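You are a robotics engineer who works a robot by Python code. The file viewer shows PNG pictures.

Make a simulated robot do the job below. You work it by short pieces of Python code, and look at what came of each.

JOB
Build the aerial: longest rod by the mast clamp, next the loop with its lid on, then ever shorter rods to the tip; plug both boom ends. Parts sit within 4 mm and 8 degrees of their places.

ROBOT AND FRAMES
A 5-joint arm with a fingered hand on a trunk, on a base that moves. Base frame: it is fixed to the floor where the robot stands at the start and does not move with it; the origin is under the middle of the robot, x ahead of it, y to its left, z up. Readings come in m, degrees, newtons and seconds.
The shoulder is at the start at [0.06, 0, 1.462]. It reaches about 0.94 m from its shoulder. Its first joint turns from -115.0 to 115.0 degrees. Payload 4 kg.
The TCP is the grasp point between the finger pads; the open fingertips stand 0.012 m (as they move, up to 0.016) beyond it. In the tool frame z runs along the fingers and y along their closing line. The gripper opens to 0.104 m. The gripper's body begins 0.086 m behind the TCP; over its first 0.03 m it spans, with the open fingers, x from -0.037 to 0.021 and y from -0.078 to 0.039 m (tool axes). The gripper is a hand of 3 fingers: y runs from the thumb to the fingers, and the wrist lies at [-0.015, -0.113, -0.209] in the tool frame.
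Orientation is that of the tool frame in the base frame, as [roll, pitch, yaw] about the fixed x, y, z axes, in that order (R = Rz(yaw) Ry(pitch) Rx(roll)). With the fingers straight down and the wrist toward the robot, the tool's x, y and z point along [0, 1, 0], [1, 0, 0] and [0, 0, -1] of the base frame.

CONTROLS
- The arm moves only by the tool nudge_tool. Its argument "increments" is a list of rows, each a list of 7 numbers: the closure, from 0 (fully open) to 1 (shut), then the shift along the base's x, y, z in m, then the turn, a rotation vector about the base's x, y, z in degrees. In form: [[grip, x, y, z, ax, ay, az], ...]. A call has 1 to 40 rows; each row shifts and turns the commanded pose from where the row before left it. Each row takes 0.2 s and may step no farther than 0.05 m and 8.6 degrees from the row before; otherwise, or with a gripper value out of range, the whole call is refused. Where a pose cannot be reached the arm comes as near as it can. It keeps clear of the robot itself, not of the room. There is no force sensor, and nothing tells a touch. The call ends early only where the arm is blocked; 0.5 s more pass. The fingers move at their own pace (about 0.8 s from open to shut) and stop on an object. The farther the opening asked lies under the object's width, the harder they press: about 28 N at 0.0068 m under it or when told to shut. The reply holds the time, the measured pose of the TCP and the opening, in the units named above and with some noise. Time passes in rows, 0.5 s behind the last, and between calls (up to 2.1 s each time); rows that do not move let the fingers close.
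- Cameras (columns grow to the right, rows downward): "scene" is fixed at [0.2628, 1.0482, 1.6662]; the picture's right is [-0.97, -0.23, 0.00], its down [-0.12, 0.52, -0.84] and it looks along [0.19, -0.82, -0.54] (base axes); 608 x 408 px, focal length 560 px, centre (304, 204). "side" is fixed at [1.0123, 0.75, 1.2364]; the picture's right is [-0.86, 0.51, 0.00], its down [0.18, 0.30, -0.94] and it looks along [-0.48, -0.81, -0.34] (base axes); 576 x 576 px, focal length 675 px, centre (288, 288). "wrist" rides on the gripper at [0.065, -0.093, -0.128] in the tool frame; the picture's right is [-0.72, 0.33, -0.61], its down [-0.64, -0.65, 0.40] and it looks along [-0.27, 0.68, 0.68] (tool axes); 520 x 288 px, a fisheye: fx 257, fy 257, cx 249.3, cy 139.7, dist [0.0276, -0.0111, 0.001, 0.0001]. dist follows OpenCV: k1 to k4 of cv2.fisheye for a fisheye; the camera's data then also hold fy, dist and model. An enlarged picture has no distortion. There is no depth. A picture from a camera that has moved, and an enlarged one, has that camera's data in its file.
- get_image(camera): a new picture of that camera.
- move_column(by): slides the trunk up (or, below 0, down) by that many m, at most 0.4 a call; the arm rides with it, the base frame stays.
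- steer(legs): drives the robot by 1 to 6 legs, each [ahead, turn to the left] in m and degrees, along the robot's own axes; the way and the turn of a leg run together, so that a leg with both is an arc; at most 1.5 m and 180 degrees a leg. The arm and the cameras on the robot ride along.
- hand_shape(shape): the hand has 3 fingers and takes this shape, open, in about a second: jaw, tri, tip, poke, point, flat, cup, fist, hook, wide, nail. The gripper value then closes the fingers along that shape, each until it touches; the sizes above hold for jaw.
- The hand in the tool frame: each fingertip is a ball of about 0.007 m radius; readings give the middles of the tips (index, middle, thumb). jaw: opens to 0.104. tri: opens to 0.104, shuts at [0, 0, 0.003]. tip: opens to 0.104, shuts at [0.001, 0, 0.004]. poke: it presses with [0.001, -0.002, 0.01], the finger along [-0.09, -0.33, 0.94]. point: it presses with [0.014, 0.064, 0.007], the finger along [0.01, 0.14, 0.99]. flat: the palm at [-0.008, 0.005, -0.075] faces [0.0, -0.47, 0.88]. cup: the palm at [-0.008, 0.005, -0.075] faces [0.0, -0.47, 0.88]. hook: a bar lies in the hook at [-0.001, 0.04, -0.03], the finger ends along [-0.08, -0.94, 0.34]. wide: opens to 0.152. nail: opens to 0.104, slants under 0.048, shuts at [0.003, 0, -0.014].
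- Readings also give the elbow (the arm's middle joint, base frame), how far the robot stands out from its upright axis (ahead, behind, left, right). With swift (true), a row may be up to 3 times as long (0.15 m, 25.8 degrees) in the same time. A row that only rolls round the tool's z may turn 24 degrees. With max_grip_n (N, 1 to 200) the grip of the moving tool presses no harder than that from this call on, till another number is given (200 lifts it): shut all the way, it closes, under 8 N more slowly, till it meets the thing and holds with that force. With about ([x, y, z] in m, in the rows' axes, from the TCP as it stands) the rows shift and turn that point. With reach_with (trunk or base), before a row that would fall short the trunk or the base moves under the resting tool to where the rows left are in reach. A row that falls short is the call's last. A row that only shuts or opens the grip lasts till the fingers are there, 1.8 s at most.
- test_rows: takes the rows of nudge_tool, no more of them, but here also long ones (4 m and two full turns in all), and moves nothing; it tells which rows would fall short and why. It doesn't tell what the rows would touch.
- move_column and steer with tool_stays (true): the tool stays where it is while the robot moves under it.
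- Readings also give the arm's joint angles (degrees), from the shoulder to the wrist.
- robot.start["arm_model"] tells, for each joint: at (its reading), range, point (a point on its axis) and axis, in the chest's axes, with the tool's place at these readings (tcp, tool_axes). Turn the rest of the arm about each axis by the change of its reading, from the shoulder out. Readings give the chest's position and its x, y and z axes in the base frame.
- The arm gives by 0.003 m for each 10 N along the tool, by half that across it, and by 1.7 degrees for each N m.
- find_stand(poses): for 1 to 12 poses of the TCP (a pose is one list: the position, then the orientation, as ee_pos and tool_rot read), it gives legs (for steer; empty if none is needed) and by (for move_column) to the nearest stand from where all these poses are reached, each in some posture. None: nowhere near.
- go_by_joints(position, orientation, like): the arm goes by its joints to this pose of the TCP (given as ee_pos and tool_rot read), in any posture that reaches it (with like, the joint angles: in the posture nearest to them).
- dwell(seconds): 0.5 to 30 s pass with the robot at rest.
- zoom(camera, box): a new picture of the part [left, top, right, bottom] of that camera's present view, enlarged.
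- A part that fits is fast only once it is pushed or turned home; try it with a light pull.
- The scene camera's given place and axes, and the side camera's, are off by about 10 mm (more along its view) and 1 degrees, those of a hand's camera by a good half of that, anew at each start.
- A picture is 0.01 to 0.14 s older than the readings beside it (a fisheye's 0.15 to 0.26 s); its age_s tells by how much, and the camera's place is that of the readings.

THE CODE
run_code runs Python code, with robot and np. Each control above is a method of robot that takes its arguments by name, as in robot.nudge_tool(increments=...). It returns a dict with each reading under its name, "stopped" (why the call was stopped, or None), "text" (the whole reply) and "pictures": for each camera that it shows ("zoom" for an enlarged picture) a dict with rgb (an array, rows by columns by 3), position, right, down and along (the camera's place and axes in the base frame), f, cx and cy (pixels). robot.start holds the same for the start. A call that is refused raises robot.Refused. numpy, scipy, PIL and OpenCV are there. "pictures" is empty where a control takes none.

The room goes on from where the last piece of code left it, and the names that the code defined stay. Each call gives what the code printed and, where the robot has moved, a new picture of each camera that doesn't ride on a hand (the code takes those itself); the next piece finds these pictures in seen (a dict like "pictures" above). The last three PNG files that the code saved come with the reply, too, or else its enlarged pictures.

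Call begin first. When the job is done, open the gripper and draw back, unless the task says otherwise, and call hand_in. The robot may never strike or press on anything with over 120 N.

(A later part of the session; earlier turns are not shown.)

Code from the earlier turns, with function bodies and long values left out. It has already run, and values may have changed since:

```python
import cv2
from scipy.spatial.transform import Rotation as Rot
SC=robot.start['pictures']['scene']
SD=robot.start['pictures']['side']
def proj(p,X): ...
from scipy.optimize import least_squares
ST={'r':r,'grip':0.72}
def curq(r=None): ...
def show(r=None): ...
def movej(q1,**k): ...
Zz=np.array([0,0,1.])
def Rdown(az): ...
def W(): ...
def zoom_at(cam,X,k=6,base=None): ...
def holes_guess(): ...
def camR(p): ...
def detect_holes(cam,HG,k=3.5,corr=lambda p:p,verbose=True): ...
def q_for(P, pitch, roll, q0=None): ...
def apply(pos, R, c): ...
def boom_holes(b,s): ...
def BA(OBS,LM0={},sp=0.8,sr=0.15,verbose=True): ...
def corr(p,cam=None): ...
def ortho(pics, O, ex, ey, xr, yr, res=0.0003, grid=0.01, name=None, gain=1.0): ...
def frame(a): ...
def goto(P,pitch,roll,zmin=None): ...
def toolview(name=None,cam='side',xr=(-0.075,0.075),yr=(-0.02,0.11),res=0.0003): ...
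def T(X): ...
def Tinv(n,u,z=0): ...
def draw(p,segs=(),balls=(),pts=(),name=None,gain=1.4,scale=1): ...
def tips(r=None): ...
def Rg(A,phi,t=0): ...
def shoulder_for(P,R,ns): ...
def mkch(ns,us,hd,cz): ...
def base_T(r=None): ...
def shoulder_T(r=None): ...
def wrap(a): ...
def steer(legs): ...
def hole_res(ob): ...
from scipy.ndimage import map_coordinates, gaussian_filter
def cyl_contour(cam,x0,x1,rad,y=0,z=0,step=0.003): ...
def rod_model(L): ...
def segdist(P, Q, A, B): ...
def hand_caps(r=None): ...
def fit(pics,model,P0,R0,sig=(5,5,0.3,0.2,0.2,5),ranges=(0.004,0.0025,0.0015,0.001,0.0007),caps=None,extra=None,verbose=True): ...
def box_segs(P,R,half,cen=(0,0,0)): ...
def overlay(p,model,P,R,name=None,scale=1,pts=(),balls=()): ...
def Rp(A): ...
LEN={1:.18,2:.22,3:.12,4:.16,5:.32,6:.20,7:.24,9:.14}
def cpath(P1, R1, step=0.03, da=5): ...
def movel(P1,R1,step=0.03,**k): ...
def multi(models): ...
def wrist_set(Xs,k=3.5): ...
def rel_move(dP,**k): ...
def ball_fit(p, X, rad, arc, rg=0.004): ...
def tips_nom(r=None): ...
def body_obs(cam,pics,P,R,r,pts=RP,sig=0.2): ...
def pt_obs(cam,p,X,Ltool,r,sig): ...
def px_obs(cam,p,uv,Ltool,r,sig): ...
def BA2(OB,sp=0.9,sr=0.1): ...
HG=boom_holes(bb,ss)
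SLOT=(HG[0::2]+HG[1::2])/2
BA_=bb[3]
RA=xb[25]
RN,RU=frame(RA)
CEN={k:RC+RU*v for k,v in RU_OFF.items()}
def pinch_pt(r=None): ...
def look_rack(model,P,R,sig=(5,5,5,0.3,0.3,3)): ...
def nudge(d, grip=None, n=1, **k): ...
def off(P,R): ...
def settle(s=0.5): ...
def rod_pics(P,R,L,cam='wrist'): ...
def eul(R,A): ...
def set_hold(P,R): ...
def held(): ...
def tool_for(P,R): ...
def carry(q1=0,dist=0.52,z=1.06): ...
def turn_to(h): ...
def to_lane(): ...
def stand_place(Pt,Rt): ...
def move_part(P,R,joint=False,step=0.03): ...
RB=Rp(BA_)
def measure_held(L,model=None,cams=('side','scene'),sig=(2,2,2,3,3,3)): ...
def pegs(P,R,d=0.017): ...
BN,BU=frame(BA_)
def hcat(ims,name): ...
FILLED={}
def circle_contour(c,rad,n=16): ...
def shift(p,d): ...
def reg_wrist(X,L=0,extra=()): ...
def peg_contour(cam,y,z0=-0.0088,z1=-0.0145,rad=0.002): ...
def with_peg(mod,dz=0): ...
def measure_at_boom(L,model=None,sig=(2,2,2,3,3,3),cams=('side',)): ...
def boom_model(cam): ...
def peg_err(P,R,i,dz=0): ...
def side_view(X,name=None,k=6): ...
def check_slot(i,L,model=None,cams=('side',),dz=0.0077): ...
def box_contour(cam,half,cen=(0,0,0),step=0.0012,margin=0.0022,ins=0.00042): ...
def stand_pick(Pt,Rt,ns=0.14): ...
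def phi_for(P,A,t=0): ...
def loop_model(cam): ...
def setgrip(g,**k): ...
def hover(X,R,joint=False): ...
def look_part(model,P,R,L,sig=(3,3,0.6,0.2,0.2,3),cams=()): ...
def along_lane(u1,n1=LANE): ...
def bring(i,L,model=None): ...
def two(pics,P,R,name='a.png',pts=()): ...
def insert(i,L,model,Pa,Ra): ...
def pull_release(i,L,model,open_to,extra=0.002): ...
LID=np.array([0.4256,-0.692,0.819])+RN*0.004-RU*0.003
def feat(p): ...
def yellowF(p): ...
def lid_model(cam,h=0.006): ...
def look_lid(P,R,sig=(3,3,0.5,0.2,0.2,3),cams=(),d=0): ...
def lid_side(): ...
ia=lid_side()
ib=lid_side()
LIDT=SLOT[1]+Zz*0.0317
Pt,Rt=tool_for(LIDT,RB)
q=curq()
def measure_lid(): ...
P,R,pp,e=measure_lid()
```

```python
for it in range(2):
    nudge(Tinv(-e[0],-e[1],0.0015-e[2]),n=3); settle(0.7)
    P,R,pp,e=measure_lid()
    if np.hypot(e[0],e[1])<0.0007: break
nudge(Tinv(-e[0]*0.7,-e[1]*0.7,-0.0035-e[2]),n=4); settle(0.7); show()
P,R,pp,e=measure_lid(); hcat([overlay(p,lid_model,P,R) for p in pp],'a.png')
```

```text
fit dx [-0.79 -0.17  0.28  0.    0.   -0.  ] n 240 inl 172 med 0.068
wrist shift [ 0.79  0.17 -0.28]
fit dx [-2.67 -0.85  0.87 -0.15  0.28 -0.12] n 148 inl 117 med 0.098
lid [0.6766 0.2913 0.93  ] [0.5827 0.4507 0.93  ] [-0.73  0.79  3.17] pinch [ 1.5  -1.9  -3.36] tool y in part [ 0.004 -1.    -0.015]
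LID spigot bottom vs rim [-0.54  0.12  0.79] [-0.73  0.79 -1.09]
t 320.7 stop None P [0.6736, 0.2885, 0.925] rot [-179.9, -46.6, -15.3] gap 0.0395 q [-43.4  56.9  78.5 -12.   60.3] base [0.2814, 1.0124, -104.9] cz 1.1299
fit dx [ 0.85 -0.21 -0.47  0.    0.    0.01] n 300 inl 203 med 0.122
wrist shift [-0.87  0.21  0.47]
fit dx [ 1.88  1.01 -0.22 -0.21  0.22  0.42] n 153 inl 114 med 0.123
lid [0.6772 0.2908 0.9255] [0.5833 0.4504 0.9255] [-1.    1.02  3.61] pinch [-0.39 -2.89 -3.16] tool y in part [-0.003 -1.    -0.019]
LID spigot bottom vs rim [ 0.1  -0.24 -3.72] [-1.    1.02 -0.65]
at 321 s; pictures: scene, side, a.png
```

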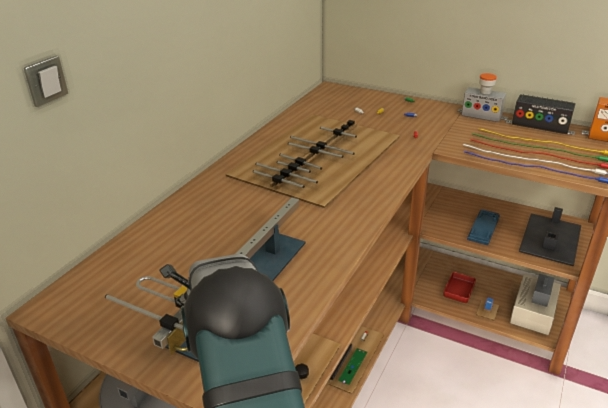

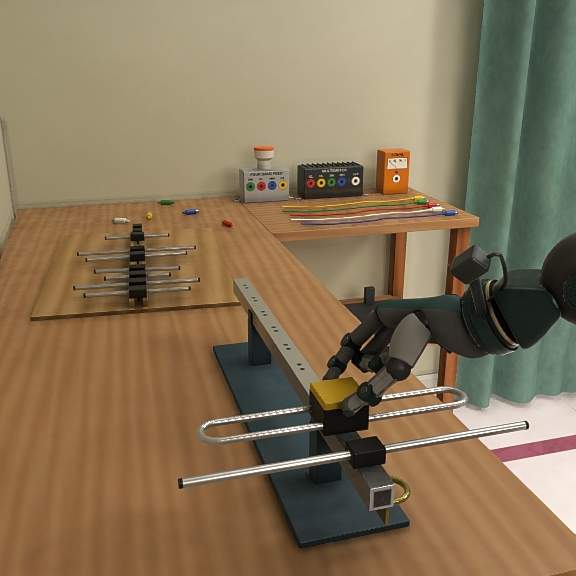

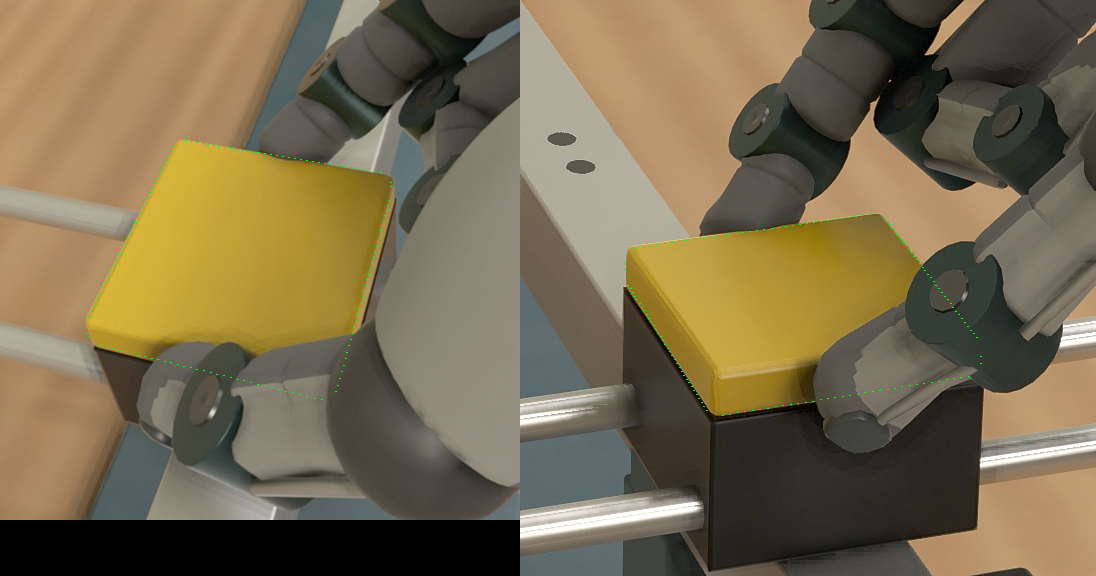

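```python
nudge([0,0,-0.003],n=3); settle(0.7); show()
P,R,pp,e=measure_lid()
setgrip(0.48); nudge([0,0,0.025],n=4); settle(0.6)
def lid_check():
    pics=[yellowF(zoom_at('side',LIDT,6,corr(SD)))]
    P,R=fit(pics,lid_model,LIDT,RB,sig=(0.5,0.5,1.5,2,2,2),ranges=(0.002,0.0012,0.0008,0.0006),caps=hand_caps()); print('lid off',(T(P-LIDT)*1000).round(2),eul(R,BA_))
    return overlay(pics[0],lid_model,LIDT,RB)
ia=lid_check()
setgrip(0.98,max_grip_n=5); settle(0.5)
nudge(LIDT+Zz*0.012-pinch_pt(),n=3); settle(0.6); show(); print(T(pinch_pt()-LIDT)*1000)
for k in range(3):
    nudge([0,0,-0.003],n=3); settle(0.5); print(T(pinch_pt()-LIDT)*1000, ST['r']['stopped'])
ib=lid_check()
nudge([0,0,0.03],n=4); settle(0.6); ic=lid_check(); hcat([ia,ib,ic],'a.png')
```

```text
t 322.5 stop None P [0.6733, 0.29, 0.924] rot [179.9, -46.7, -15.2] gap 0.0375 q [-43.4  56.9  78.7 -12.5  60.3] base [0.2814, 1.0124, -104.9] cz 1.1299
fit dx [ 0.11 -0.96  0.11 -0.    0.    0.01] n 305 inl 203 med 0.115
wrist shift [-0.12  0.96 -0.11]
fit dx [-0.21 -1.86  1.33 -0.79 -0.01 -0.19] n 150 inl 118 med 0.087
lid [0.6771 0.2911 0.9253] [0.5832 0.4507 0.9253] [-1.93  0.9   3.37] pinch [-0.18 -0.97 -4.5 ] tool y in part [-0.    -0.999 -0.033]
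LID spigot bottom vs rim [-0.   -0.13 -3.92] [-1.93  0.9  -0.89]
fit dx [ 0.33 -0.14  0.86 -2.38 -0.35  0.55] n 102 inl 94 med 0.054
lid off [ 0.33 -0.14  0.86] [-2.38 -0.34  0.56]
t 329.9 stop None P [0.6737, 0.2895, 0.939] rot [-179.9, -46.6, -15.3] gap 0.0017 q [-43.5  55.3  79.  -11.   60.4] base [0.2814, 1.0124, -104.9] cz 1.1299
[ 0.5331 -2.2151 11.7055]
[ 0.2812 -0.8287  9.9055] None
[-0.4138 -0.4998 10.2169] None
[ 0.3991 -0.8334  9.8284] None
fit dx [ 0.36 -0.15  0.77 -2.43 -0.65  0.56] n 86 inl 76 med 0.054
lid off [ 0.36 -0.15  0.77] [-2.43 -0.64  0.58]
fit dx [ 0.08 -0.01  0.95 -2.31  0.49 -0.54] n 130 inl 108 med 0.104
lid off [ 0.08 -0.01  0.95] [-2.31  0.48 -0.55]
at 336 s; pictures: scene, side, a.png
```

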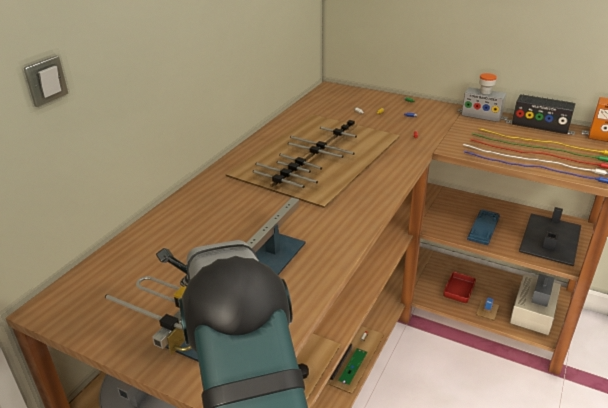

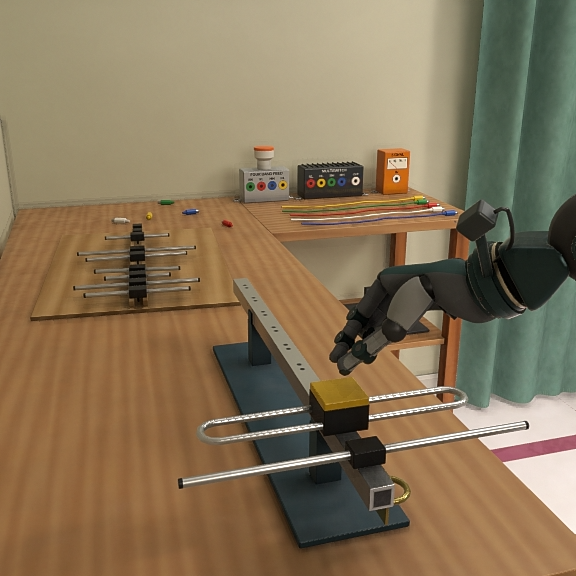

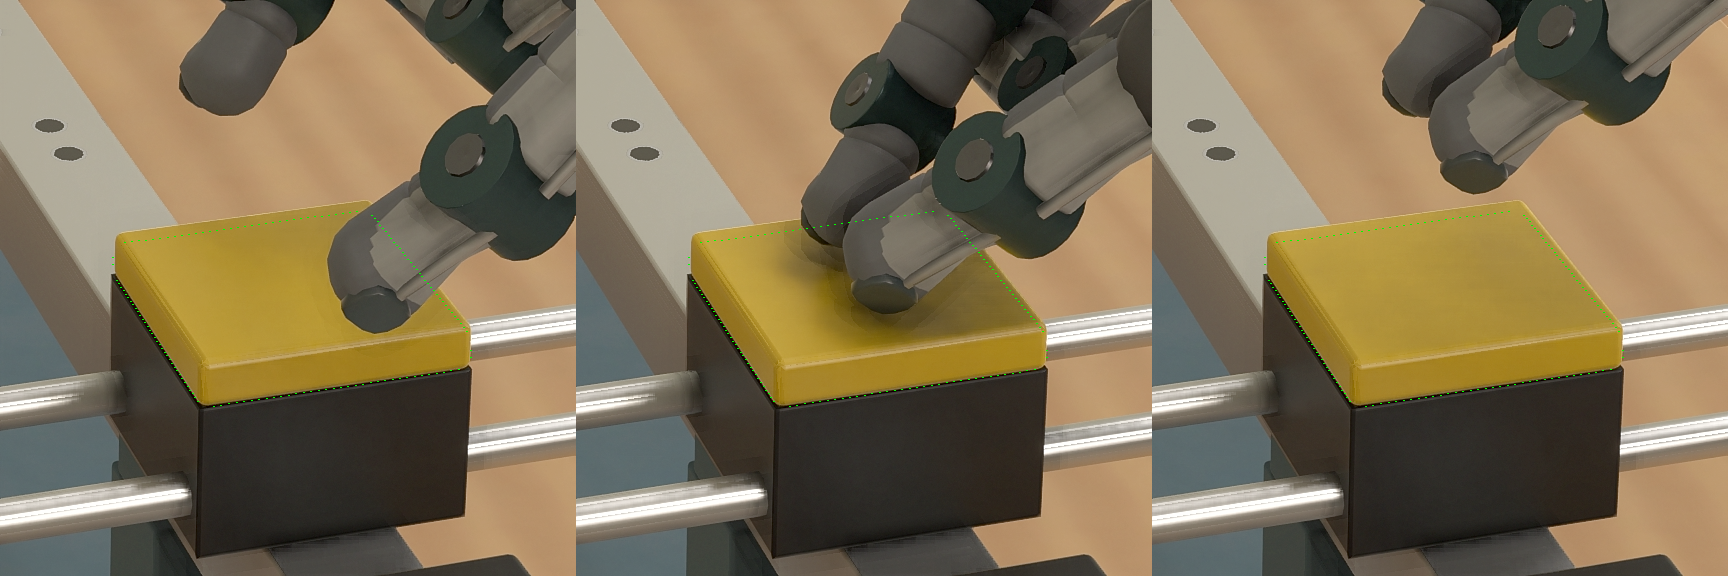

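```python
def lid_model(cam,h=0.007):
    P,D,Nv=box_contour(cam,(0.022,0.022,h/2),(0,0,-h/2),ins=0.0003)
    return np.array(P),np.array(D),np.array(Nv),np.array([3]*len(P))
LIDT=SLOT[1]+Zz*0.0327
ic=lid_check()
zd=zoom_at('side',LIDT-Zz*0.008,8,corr(SD))
ia=ortho([zd],LIDT+BN*0.022,BU,Zz,(-0.028,0.028),(-0.02,0.008),res=0.0001,grid=0.005,gain=1.6)
w=corr(W()); zw=zoom_at('wrist',LIDT-Zz*0.008,4,w)
hcat([ic,ia,draw(zw)],'a.png')
```

```text
fit dx [ 0.05  0.01  0.54 -0.78  0.33  0.  ] n 142 inl 135 med 0.075
lid off [0.05 0.01 0.54] [-0.78  0.33  0.  ]
at 336 s; pictures: a.png
```

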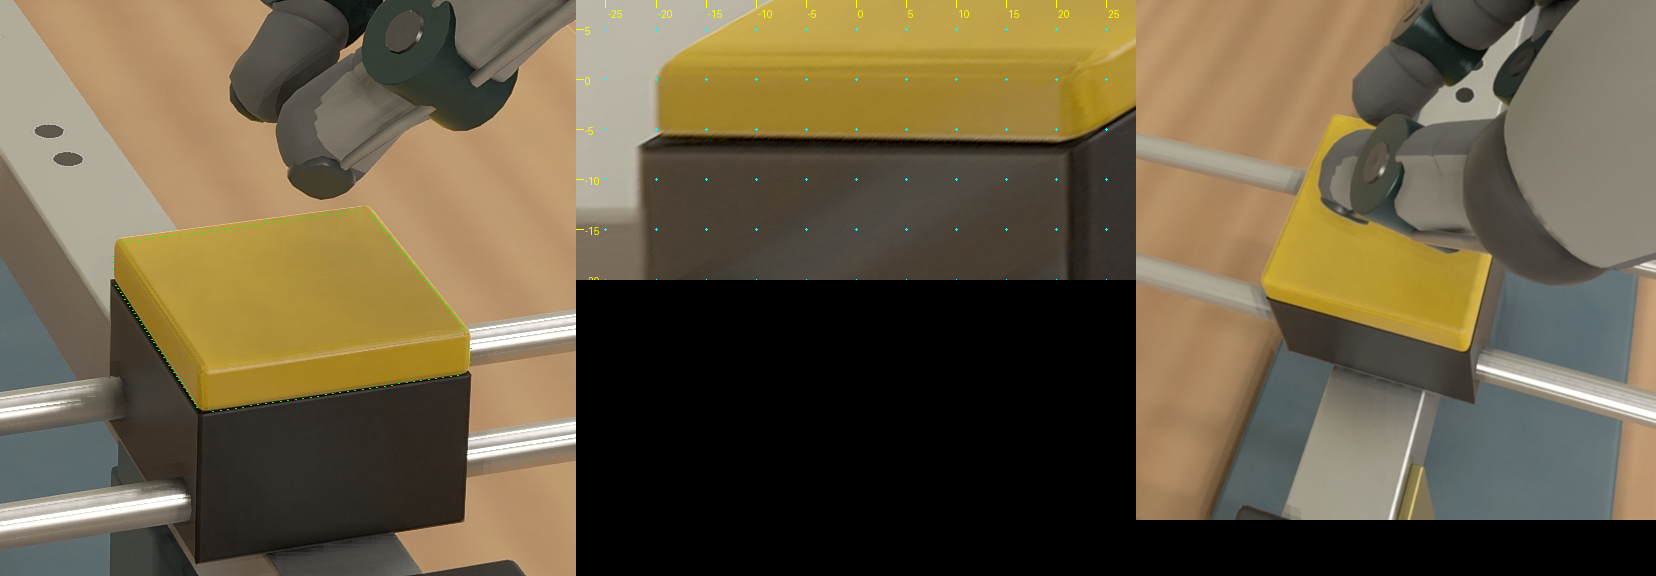

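```python
setgrip(0.49); settle(0.3)
nudge(LIDT+Zz*0.006-pinch_pt(),n=4); settle(0.5)
nudge(LIDT-Zz*0.003-pinch_pt(),n=4); settle(0.5); print(T(pinch_pt()-LIDT)*1000)
setgrip(1.0,max_grip_n=3); settle(0.5); show(); ia=lid_check()
nudge([0,0,0.004],n=4); settle(0.7); show(); print(T(pinch_pt()-LIDT)*1000); ib=lid_check(); hcat([ia,ib],'a.png')
```

```text
Traceback (most recent call last):
  File "code57", line 2, in <module>
    setgrip(0.49); settle(0.3)
                   ~~~~~~^^^^^
  File "code32", line 2, in settle
    def settle(s=0.5): return upd(robot.dwell(seconds=s))
                                  ~~~~~~~~~~~^^^^^^^^^^^
Refused: 0.3 is not a number from 0.5 to 30
at 337 s; pictures: scene, side
```

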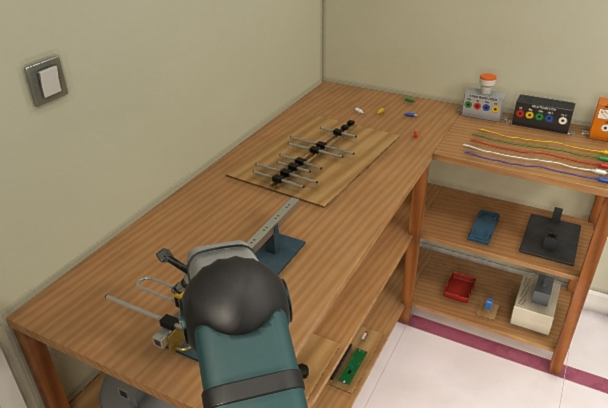

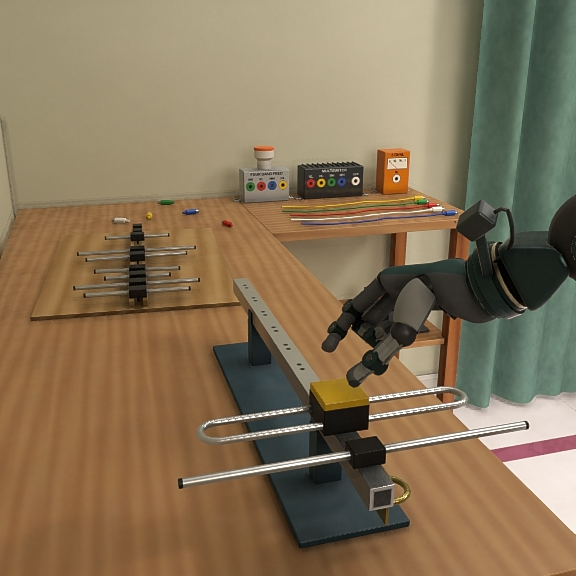

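```python
settle(0.5)
nudge(LIDT+Zz*0.006-pinch_pt(),n=4); settle(0.5)
nudge(LIDT-Zz*0.003-pinch_pt(),n=4); settle(0.5); print(T(pinch_pt()-LIDT)*1000)
setgrip(1.0,max_grip_n=3); settle(0.5); show(); ia=lid_check()
nudge([0,0,0.004],n=4); settle(0.7); show(); print(T(pinch_pt()-LIDT)*1000); ib=lid_check(); hcat([ia,ib],'a.png')
```

```text
[ 0.3527  0.1119 -2.1888]
t 342.9 stop None P [0.674, 0.2915, 0.9259] rot [-179.9, -46.7, -15.3] gap 0.0424 q [-43.5  56.6  79.1 -12.3  60.4] base [0.2814, 1.0124, -104.9] cz 1.1305
fit dx [ 0.08 -0.03  0.48 -0.94  0.12 -0.09] n 85 inl 73 med 0.046
lid off [ 0.08 -0.03  0.48] [-0.94  0.12 -0.09]
t 344.7 stop None P [0.6733, 0.2923, 0.9294] rot [-179.8, -46.6, -15.3] gap 0.0417 q [-43.5  56.2  79.2 -12.   60.4] base [0.2814, 1.0124, -104.9] cz 1.1305
[-0.5519  0.4047  1.1055]
fit dx [ 0.07 -0.03  0.48 -0.95  0.13 -0.17] n 83 inl 73 med 0.044
lid off [ 0.07 -0.03  0.48] [-0.95  0.13 -0.17]
at 345 s; pictures: scene, side, a.png
```

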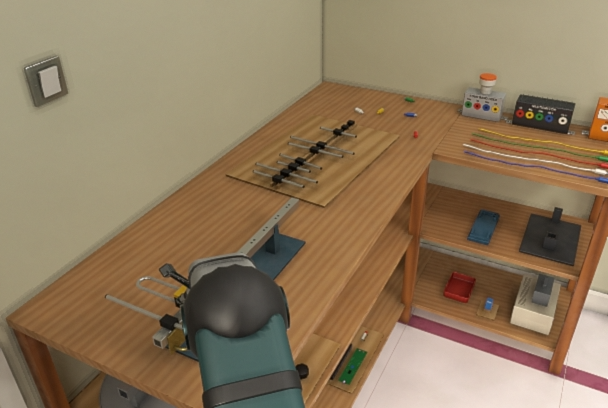

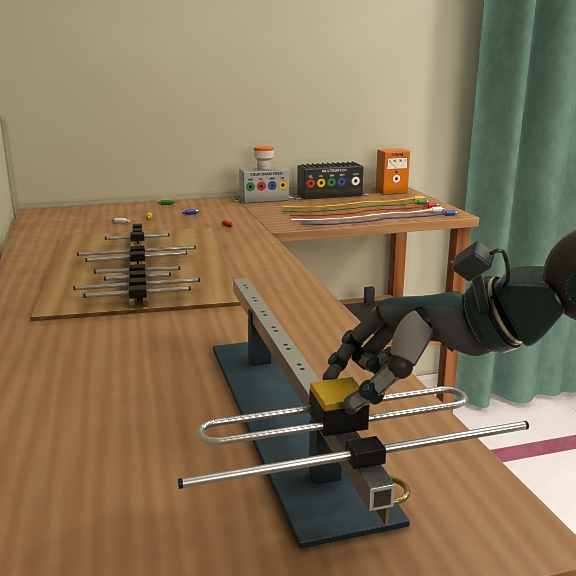

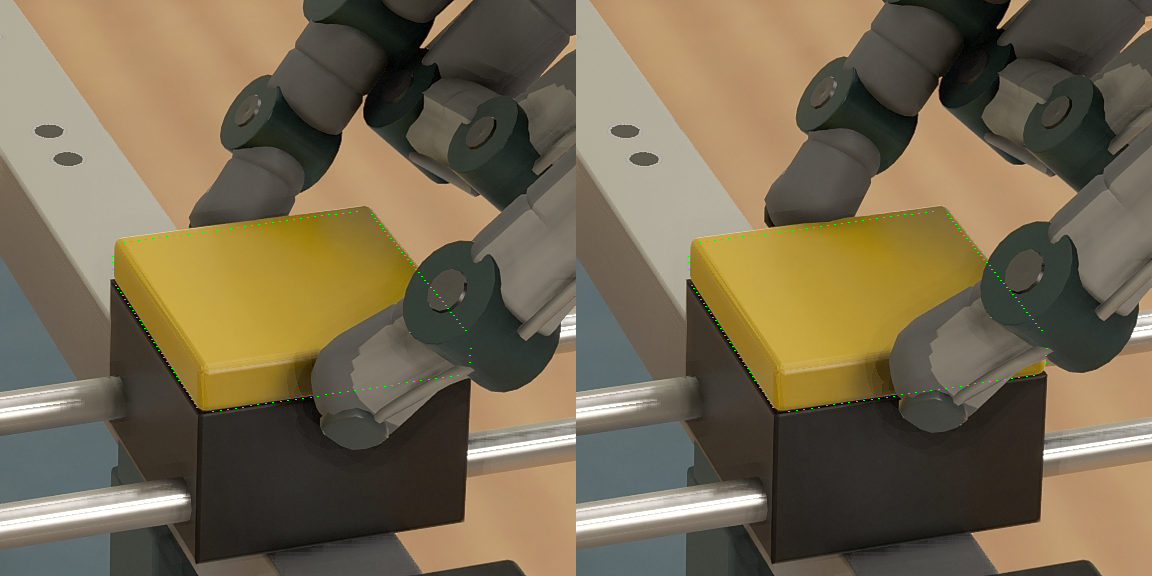

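```python
setgrip(0.49); nudge([0,0,0.08],n=4)
def loop_lid_model(cam):
    P,D,Nv=box_contour(cam,(0.022,0.022,0.0167),(0,0,0.0087),ins=0.0002); return np.array(P),np.array(D),np.array(Nv),np.array([3]*len(P))
FILLED[1]=loop_lid_model
POSE={}
def survey(ks):
    for k in ks:
        P0,R0=POSE.get(k,(CEN[k],Rp(RA))); pics=rod_pics(P0,R0,LEN[k],'side')+rod_pics(P0,R0,LEN[k],'scene')
        P,R=fit(pics,rod_model(LEN[k]),P0,R0,sig=(2,3,0.1,0.1,0.1,3),ranges=(0.003,0.002,0.0012,0.0008),verbose=False); POSE[k]=(P,R)
        print(k,(Rp(RA).T@(P-CEN[k])*1000).round(1),eul(R,RA))
carry(); survey([1,2,3,4,6,7,9])
def yawA(R): return -np.degrees(np.arctan2(R[1,0],R[0,0]))
def go_pick(k,gap=0.0245,phi0=49):
    P,R=POSE[k]; A=yawA(R)
    stand_pick(P-RN*0.006+Zz*0.006,Rg(A,phi0))
    setgrip(1-gap/0.104,max_grip_n=18)
    phi=phi_for(P,A); print('phi',phi)
    hover(P+Zz*0.13-RN*0.01,Rg(A,phi),joint=True); print(hover(P+Zz*0.022-RN*0.004,Rg(A,phi))); settle(0.7); show()
    return look_part(rod_model(LEN[k]),P,R,LEN[k],sig=(3,3,0.3,0.2,0.2,3))
P,R,pp=go_pick(7,gap=0.028); hcat([overlay(p,rod_model(LEN[7]),P,R) for p in pp[:2]],'a.png')
```

```text
t 352.3 stop None P [0.1765, 0.4399, 1.0594] rot [-179.3, -46.6, -59.3] gap 0.0529 q [ -0.1   8.7 136.  -21.3  60.7] base [0.2814, 1.0124, -104.9] cz 1.1305
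1 [-0.1 -0.1 -0. ] [ 0.02  0.06 -0.04]
2 [-0.1 -0.1 -0. ] [0.01 0.06 0.06]
3 [-0.1 -0.1 -0. ] [0.   0.01 0.34]
4 [0.2 2.3 0. ] [ 0.01  0.04 -3.98]
6 [ 0.8 -2.5 -0. ] [ 0.02 -0.01  2.56]
7 [ 0. -0.  0.] [ 0.    0.08 -0.23]
9 [ 0.1 -0.4 -0. ] [ 0.    0.03 -0.32]
want shoulder [0.14   0.2044] 0.6245075278998268
steer [[0.506, 0.0]] -> [  0.0197   0.541  -90.37  ] None t 355.3
steer [[0.0, 1.27]] -> [  0.0199   0.5405 -89.07  ] None t 356.0
steer [[0.336, 0.0]] -> [  0.0247   0.2036 -89.27  ] None t 358.3
steer [[0.0, 89.27]] -> [ 0.0249  0.2026 -0.67  ] None t 362.3
steer [[0.055, 0.0]] -> [ 0.0818  0.2006 -0.47  ] None t 363.5
shoulder [0.1418 0.2001 1.1304]
phi 49.48718585210288
[-0.0325  0.0659 -0.1203]
t 371.7 stop None P [0.5837, -0.5611, 0.8537] rot [179.8, -49.4, -18.8] gap 0.0249 q [ 48.8  73.6  58.9 -11.2  62.7] base [0.1272, 0.1715, -14.9] cz 1.1313
fit dx [ 0.58 -0.21 -0.04 -0.    0.01  0.02] n 151 inl 138 med 0.062
part [ 0.5902 -0.5613  0.8278] [-0.    0.1  -0.21] pinch [-2.82 -1.95 23.  ] tool y in part [-0.002 -1.     0.002]
at 372 s; pictures: scene, side, a.png
```

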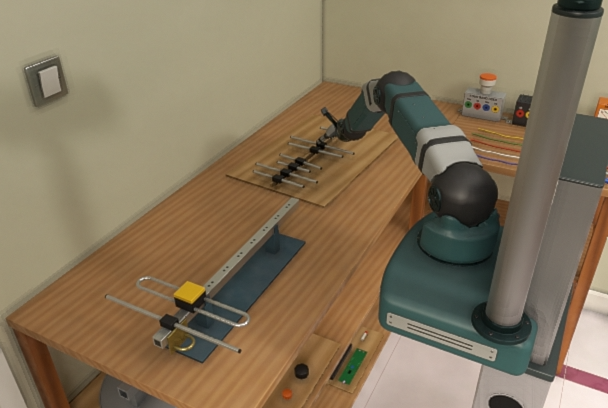

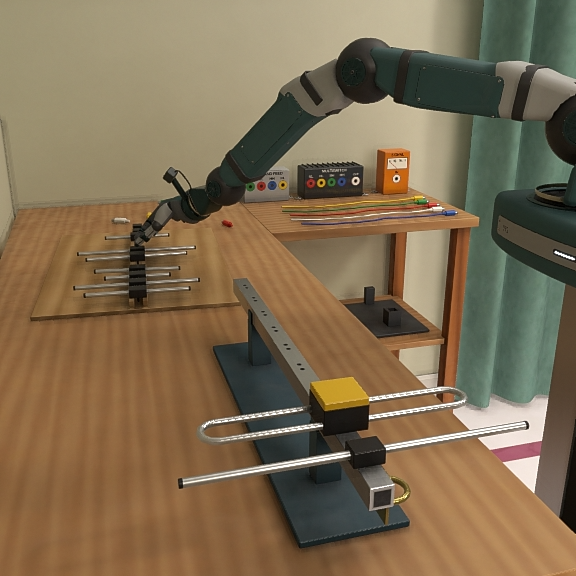

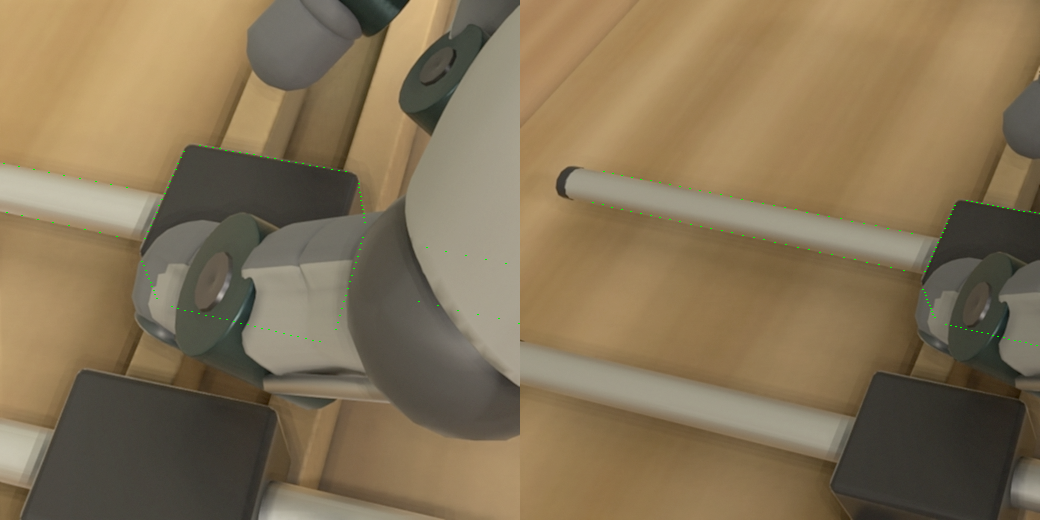

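```python
def descend(k,P,R,n=-0.003,y=0.0,side=0.0,z1=0.0095,z2=0.0035):
    m=rod_model(LEN[k])
    nudge(R@(np.array([n,y,0.0135])-off(P,R)),n=3); settle(0.6)
    P,R,pp=look_part(m,P,R,LEN[k],sig=(3,3,0.3,0.2,0.2,3))
    nudge(R@(np.array([n,y,z1])-off(P,R)),n=2); settle(0.6)
    P,R,pp=look_part(m,P,R,LEN[k],sig=(3,3,0.3,0.2,0.2,3))
    nudge(R@(np.array([n,y+side,z2])-off(P,R)),n=4); settle(0.6)
    P,R,pp=look_part(m,P+R@[0,side*0.7,0],R,LEN[k],sig=(3,3,0.3,0.2,0.2,3))
    return P,R,pp
def grab(k,P,R):
    m=rod_model(LEN[k]); setgrip(1.0,max_grip_n=18); settle(0.6); show()
    o=off(P,R); P=P+R@[0,o[1],0]
    P,R,pp=look_part(m,P,R,LEN[k],sig=(3,3,0.6,1,1,3)); set_hold(P,R)
    nudge([0,0,0.03],n=6); nudge([0,0,0.05],n=4); settle(1.0); show()
    Pa,Ra,pics=measure_held(LEN[k],model=m); set_hold(Pa,Ra); print(eul(Ra,RA))
    return [overlay(pics['wrist'][0],m,Pa,Ra),overlay(pics['side'][len(pics['side'])//2],m,Pa,Ra)]
P,R,pp=descend(7,P,R,y=-0.0022,side=-0.0035); ia=overlay(pp[0],rod_model(LEN[7]),P,R)
hcat([ia]+grab(7,P,R),'a.png')
```

```text
fit dx [ 0.1   0.72 -0.06 -0.   -0.   -0.02] n 159 inl 156 med 0.059
part [ 0.5905 -0.5606  0.8277] [-0.01  0.1  -0.23] pinch [-2.32 -0.99 13.96] tool y in part [-0.001 -1.    -0.   ]
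fit dx [ 0.04 -1.41 -0.04 -0.01  0.    0.24] n 168 inl 162 med 0.059
part [ 0.5901 -0.562   0.8277] [-0.01  0.1   0.01] pinch [-2.45 -1.19  9.69] tool y in part [-0.006 -1.     0.001]
fit dx [ 0.65  2.09 -0.08 -0.01  0.    0.55] n 171 inl 169 med 0.06
part [ 0.5906 -0.5625  0.8276] [-0.02  0.1   0.56] pinch [-3.34 -4.89  4.27] tool y in part [-0.017 -1.     0.001]
t 378.2 stop None P [0.5827, -0.565, 0.8347] rot [179.9, -49.3, -19.0] gap 0.0167 q [ 49.1  76.7  55.9 -11.3  62.5] base [0.1272, 0.1715, -14.9] cz 1.1313
fit dx [ 0.2   0.63 -0.11 -0.3   0.13  4.  ] n 159 inl 158 med 0.053
part [ 0.5895 -0.5666  0.8275] [-0.31  0.24  4.56] pinch [-3.59 -0.4   4.27] tool y in part [-0.087 -0.996 -0.005]
t 382.1 stop None P [0.5821, -0.5649, 0.9142] rot [179.9, -49.3, -19.0] gap 0.0171 q [49.1 66.3 62.8 -7.7 62.5] base [0.1272, 0.1715, -14.9] cz 1.1313
fit dx [-0.31  0.66  1.84  1.83 -0.78 -3.18] n 1087 inl 788 med 0.157
held [ 0.7112 -0.4012  0.9088] [ 1.52 -0.5  -2.88] pinch [-3.2 -1.2  2.5]
[ 1.52 -0.5   1.38]
at 382 s; pictures: scene, side, a.png
```

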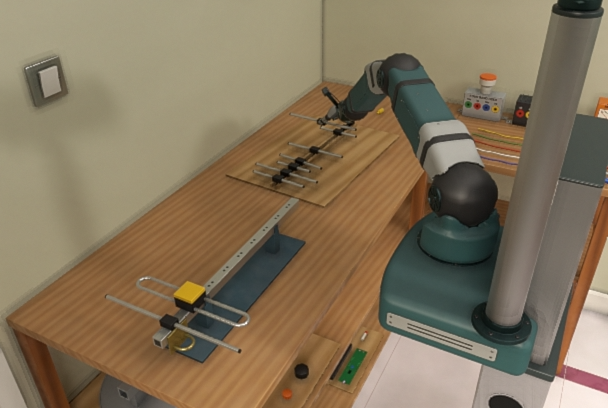

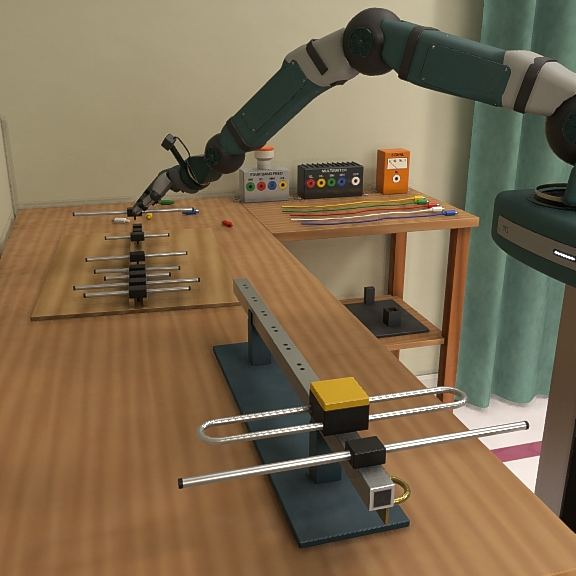

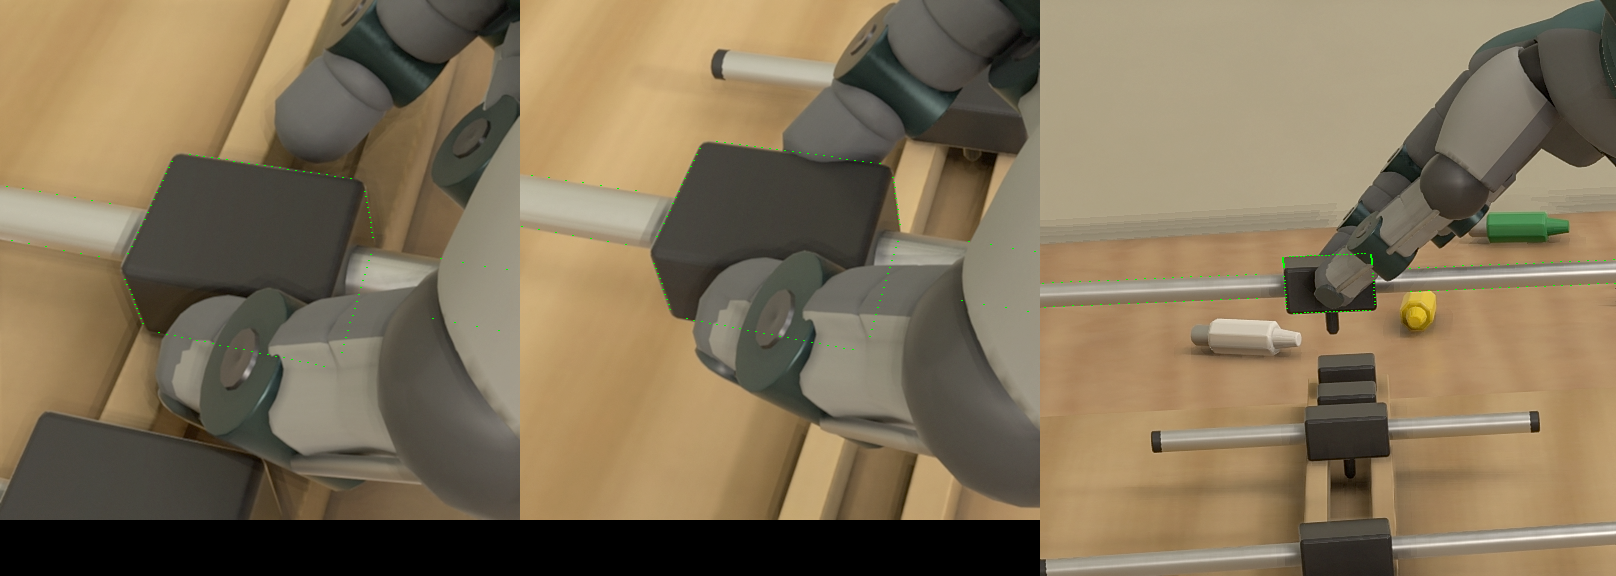

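```python
SL={0:.32,1:.27,2:.24,3:.22,4:.20,5:.18,6:.16,7:.14,8:.12}
def filled_caps(skip=None):
    caps=[]
    for i in FILLED:
        if i==skip: continue
        c=SLOT[i]+Zz*0.0077
        if i==1:
            for dz in(0.0,0.016):
                for du in(-0.012,0.012): caps.append((c+BU*du+Zz*dz-BN*0.013,c+BU*du+Zz*dz+BN*0.013,0.015))
            for du in(-0.0155,0.0155):
                for a in np.arange(-0.135,0.13,0.045): caps.append((c+BU*du+BN*a,c+BU*du+BN*(a+0.045),0.0055))
        else:
            caps.append((c-BN*0.008,c+BN*0.008,0.0145))
            if skip is not None and abs(i-skip)==1:
                ed=np.linspace(-SL[i]/2,SL[i]/2,7)
                for a,b in zip(ed[:-1],ed[1:]): caps.append((c+BN*a,c+BN*b,0.006))
    return caps
def cur_slot(P): return int(np.argmin(np.linalg.norm(SLOT[:,:2]-P[:2],axis=1)))
def measure_at_boom(L,model=None,sig=(2,2,2,3,3,3),cams=('side',)):
    m=model or with_peg(rod_model(L)); P,R=held(); d=reg_wrist(P,L)
    pics={'wrist':[shift(p,d) for p in rod_pics(P,R,L)]}
    for c in cams: pics[c]=rod_pics(P,R,L,c)
    Pa,Ra=fit(sum(pics.values(),[]),m,P+d,R,sig=sig,caps=hand_caps()+filled_caps(cur_slot(P))); print('held',T(Pa),eul(Ra,BA_),'pinch',(off(Pa-d,Ra)*1000).round(1))
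    set_hold(Pa-d,Ra); ST['m']=m
    return Pa,Ra,pics
def check_slot(i,L,model=None,cams=('side',),dz=0.0077):
    m=model or rod_model(L); P=SLOT[i]+Zz*dz; pics=[]
    for c in cams: pics+=rod_pics(P,RB,L,c)
    Pa,Ra=fit(pics,m,P,RB,sig=(1,0.5,1.5,1,2,2),ranges=(0.003,0.002,0.0012,0.0008,0.0006),caps=hand_caps()+filled_caps(i)); print('slot',i+1,'off',(T(Pa-P)*1000).round(2),eul(Ra,BA_)); return Pa,Ra,pics
Pa,Ra,pics=bring(2,.24); two(pics,Pa,Ra,pts=list(HG[4:6])+pegs(Pa,Ra))
```

```text
t 388.5 stop None P [0.698, 0.0635, 1.0606] rot [-180.0, -49.3, 30.0] gap 0.017 q [  0.    9.3 136.9 -24.8  62.5] base [0.1272, 0.1715, -14.9] cz 1.1313
want shoulder [0.025  0.9291] 0.5736159920362236
steer [[-0.056, 0.0]] -> [ 0.024   0.2021 -0.67  ] None t 389.7
steer [[0.0, -89.402]] -> [  0.0259   0.2032 -89.57  ] None t 393.8
steer [[-0.472, 0.0]] -> [  0.0246   0.6627 -90.17  ] None t 396.6
steer [[-0.326, 0.0]] -> [  0.0245   0.9863 -89.87  ] None t 398.8
shoulder [0.0246 0.9263 1.1304] wanted [0.0246 0.9295]
orientation left over [ 0.03 -0.05  0.1 ]
orientation left over [ 0.05 -0.08  0.16]
fit dx [-0.05 -0.53 -0.23 -0.01 -0.    0.02] n 224 inl 171 med 0.118
wrist shift [-0.01  0.53  0.21]
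fit dx [-1.67 -0.45 -1.51 -1.01  1.45 -0.69] n 390 inl 354 med 0.061
held [0.5822 0.3818 0.9348] [-0.87  1.56 -0.76] pinch [-1.6 -0.8  4. ]
orientation left over [-0.29  0.54 -1.03]
t 408.3 stop None P [0.6538, 0.2316, 0.9204] rot [178.3, -50.1, -15.2] gap 0.0174 q [-42.7  57.2  81.3 -18.5  62.3] base [0.2666, 0.951, -104.3] cz 1.1309
fit dx [-0.54  0.89  0.94  0.    0.   -0.01] n 422 inl 278 med 0.13
wrist shift [ 0.57 -0.89 -0.93]
fit dx [ 1.14  0.85  2.39  1.33  3.84 -2.95] n 313 inl 219 med 0.168
held [0.5822 0.3877 0.915 ] [ 0.68  4.01 -3.93] pinch [-2.8 -1.8  1.4]
pegs [-2.0162  2.5996  5.5232]
at 408 s; pictures: scene, side, a.png
```

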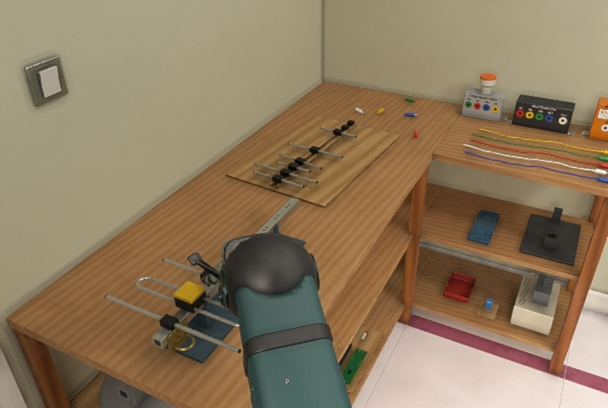

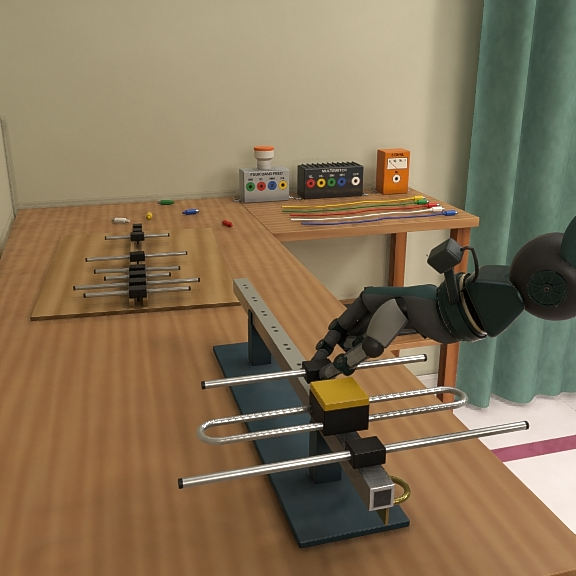

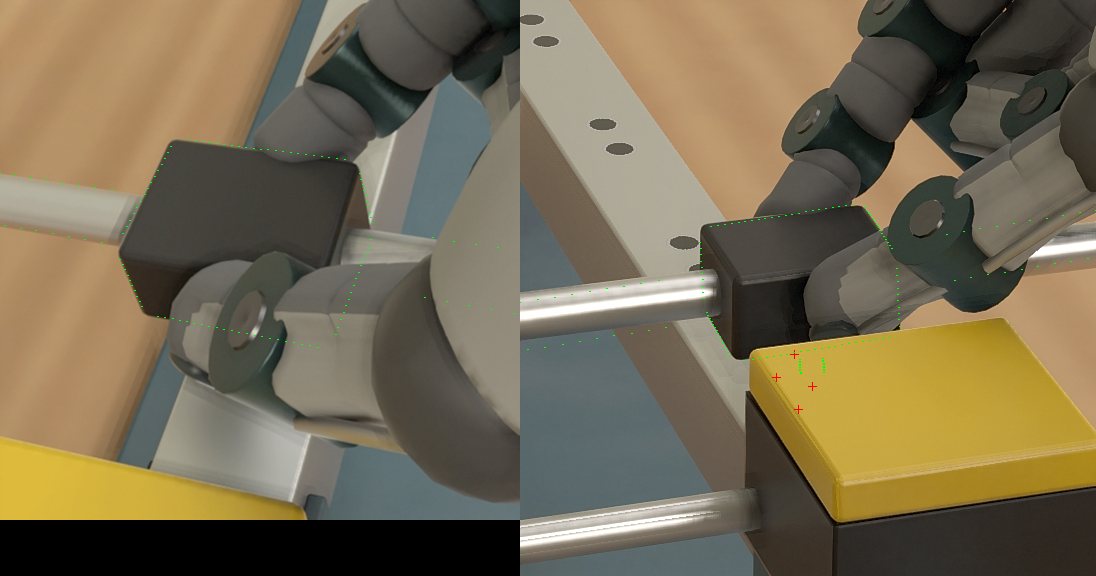

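```python
import inspect
def find_cap(p,X,rng=0.012):
    p=corr(p); uv=proj(p,X); h,w_=p['rgb'].shape[:2]; dep=(X-p['position'])@p['along']
    if dep<=0 or not(10<uv[0]<w_-10 and 10<uv[1]<h-10): return None
    ppm=p['f']/dep; g=cv2.GaussianBlur(p['rgb'].astype(np.float32),(0,0),1.0); I=g.mean(2); sat=np.abs(g[...,0]-g[...,2])/(I+10)
    m=((I<52)&(sat<0.42)).astype(np.uint8); m=cv2.morphologyEx(m,cv2.MORPH_OPEN,np.ones((3,3),np.uint8))
    n,lab,st,ce=cv2.connectedComponentsWithStats(m); best=None
    for i in range(1,n):
        a=st[i,4]/ppm**2*1e6; d=np.linalg.norm(ce[i]-uv)/ppm; ext=max(st[i,2],st[i,3])/ppm
        if 12<a<110 and 0.006<ext<0.0135 and d<rng and (best is None or d<best[0]): best=(d,ce[i])
    return None if best is None else best[1]
def prealign(pics,P,R,L,caps):
    ob=[]
    for p in pics:
        p=corr(p)
        for s in(-1,1):
            xl=np.array([s*(L/2-0.0018),0,0]); X=P+R@xl
            if any(segdist(p['position'],X[None],A,B)[0]<rad for A,B,rad in caps): continue
            c=find_cap(p,X)
            if c is None: continue
            t=proj(p,X+R[:,0]*0.001)-proj(p,X); t/=np.linalg.norm(t); ob.append((p,xl,c,np.array([-t[1],t[0]]),p['f']/((X-p['position'])@p['along'])))
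    def f(x):
        Rr=R@Rot.from_rotvec([0,x[0],x[1]],degrees=True).as_matrix(); Pp=P+R@x[2:]/1000
        return np.r_[[((proj(p,Pp+Rr@xl)-c)@n)/ppm*1000/0.4 for p,xl,c,n,ppm in ob],x[:2]/4,x[2:]/1.0]
    x=least_squares(f,np.zeros(5),loss='soft_l1').x
    print('caps',len(ob),x.round(1),f(x)[:len(ob)].round(1))
    return P+R@x[2:]/1000,R@Rot.from_rotvec([0,x[0],x[1]],degrees=True).as_matrix()
def fit(pics,model,P0,R0,sig=(5,5,0.3,0.2,0.2,5),ranges=(0.004,0.0025,0.0015,0.001,0.0007),caps=None,extra=None,verbose=True):
    pics=[corr(p) for p in pics]; x=np.zeros(6); sig=np.array(sig,float)
    pose=lambda x:(P0+R0@x[:3]/1000,R0@Rot.from_rotvec(x[3:],degrees=True).as_matrix())
    for rg in ranges:
        P,R=pose(x); M=[]
        for ip,p in enumerate(pics):
            F=feat(p); h,w_=F.shape[1:]; cam=R.T@(p['position']-P); Pl,D,Nv,K=model(cam); X=P+Pl@R.T
            ok=((X-p['position'])@p['along'])>0.03
            for A,B,rad in (caps or []): ok&=segdist(p['position'],X,A,B)>rad
            uv=proj(p,X); t=proj(p,X+D@R.T*0.001)-uv; t/=np.linalg.norm(t,axis=1)[:,None]; n=np.stack([-t[:,1],t[:,0]],1)
            n*=np.sign(((proj(p,X+Nv@R.T*0.001)-uv)*n).sum(1))[:,None]
            ppm=p['f']/((X-p['position'])@p['along'])
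            ok&=(uv[:,0]>0)&(uv[:,0]<w_)&(uv[:,1]>0)&(uv[:,1]<h)
            for i in np.nonzero(ok)[0]:
                m=max(rg*ppm[i],2.5); s=np.arange(-m-1,m+1.01,0.5); xy=uv[i]+s[:,None]*n[i]
                if xy.min()<2 or xy[:,0].max()>w_-3 or xy[:,1].max()>h-3: continue
                pr=np.stack([map_coordinates(f,[xy[:,1],xy[:,0]],order=1) for f in F]); gr=np.gradient(pr,axis=1)*2
                if K[i]==0: sc=np.maximum(gr[0],0)+np.abs(gr[1])*0.6
                elif K[i]==1: sc=np.abs(gr[1])+0.08*np.abs(gr[0])
                else: sc=np.hypot(gr[0],gr[1])
                j=np.argmax(sc[2:-2])+2
                if sc[j]<0.03 or sc[j]<sc[j-1] or sc[j]<sc[j+1]: continue
                o=0.5*(sc[j-1]-sc[j+1])/(sc[j-1]-2*sc[j]+sc[j+1]-1e-9)
                M.append((ip,Pl[i],uv[i]+(s[j]+o*0.5)*n[i],n[i],ppm[i],K[i]))
        G=[]
        for ip,p in enumerate(pics):
            mm=[m for m in M if m[0]==ip]
            if mm: G.append((p,*[np.array([m[k] for m in mm]) for k in (1,2,3,4)]))
        def f(x,raw=False):
            P,R=pose(x); res=np.concatenate([((np.atleast_2d(proj(p,P+Pl@R.T))-uv)*n).sum(1)/ppm*1000 for p,Pl,uv,n,ppm in G])
            if raw: return res
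            c=max(rg*250,0.2); return np.r_[np.sign(res)*np.sqrt(np.log1p((res/c)**2))*c/0.6,x/sig]
        x=least_squares(f,x).x
    res=f(x,True); P,R=pose(x); ST['inl']=(np.abs(res)<0.3).mean()
    if verbose: print('fit dx',x.round(2),'n',len(res),'inl',round(ST['inl'],2))
    ST['M']=M
    return P,R
def rod_pics(P,R,L,cam='wrist'):
    if cam=='wrist':
        w=corr(W()); out=[zoom_at('wrist',P,5,w)]
        for s in ((0.05,L/2-0.01,-L/2+0.01) if L>0.15 else (L/2-0.02,)):
            X=P+R[:,0]*s; u,v=proj(w,X)
            if 0<u<520 and 0<v<288: out.append(zoom_at('wrist',X,4,w))
        return out
    b=corr({'side':SD,'scene':SC}[cam]); return [zoom_at(cam,P+R[:,0]*s,6,b) for s in (-L/2+0.025,0,L/2-0.025)]
def measure_at_boom(L,model=None,sig=(2,2,2,2,2,2),cams=('side',)):
    m=model or with_peg(rod_model(L)); P,R=held(); d=reg_wrist(P,L)
    pics={'wrist':[shift(p,d) for p in rod_pics(P,R,L)]}
    for c in cams: pics[c]=rod_pics(P,R,L,c)
    al=sum(pics.values(),[]); caps=hand_caps()+filled_caps(cur_slot(P))
    P,R=prealign(al,P+d,R,L,caps)
    Pa,Ra=fit(al,m,P,R,sig=sig,caps=caps,ranges=(0.003,0.002,0.0013,0.001,0.0007)); print('held',T(Pa),eul(Ra,BA_),'pinch',(off(Pa-d,Ra)*1000).round(1))
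    set_hold(Pa-d,Ra); ST['m']=m
    return Pa,Ra,pics
def two(pics,P,R,name='a.png',pts=()):
    m=ST['m']; hcat([overlay(pics['wrist'][0],m,P,R),overlay(pics['side'][1],m,P,R,pts=pts),overlay(pics['side'][2],m,P,R).resize((400,400))],name)
Pa,Ra,pics=measure_at_boom(.24); Pa,Ra,pics=measure_at_boom(.24); print(peg_err(Pa,Ra,2)*1000); two(pics,Pa,Ra)
```

```text
fit dx [-0.51  0.92  0.96 -0.    0.   -0.01] n 419 inl 0.65
wrist shift [ 0.53 -0.92 -0.97]
caps 1 [-2.2 -1.   0.  -0.   0.1] [-0.]
fit dx [-0.12  0.08  0.09 -1.03 -1.64  3.84] n 313 inl 0.75
held [0.5821 0.3878 0.9151] [-0.33  0.2  -1.14] pinch [-2.6 -1.7  1.4]
fit dx [-0.51  0.9   0.95 -0.    0.   -0.01] n 420 inl 0.65
wrist shift [ 0.52 -0.91 -0.96]
caps 1 [-0.3 -0.2  0.  -0.   0. ] [-0.]
fit dx [-0.01 -0.09 -0.07 -0.35  0.22  0.32] n 310 inl 0.75
held [0.5821 0.3877 0.9151] [-0.68  0.11 -0.98] pinch [-2.6 -1.6  1.5]
[-1.0506  2.0657  5.5504]
at 408 s; pictures: a.png
```

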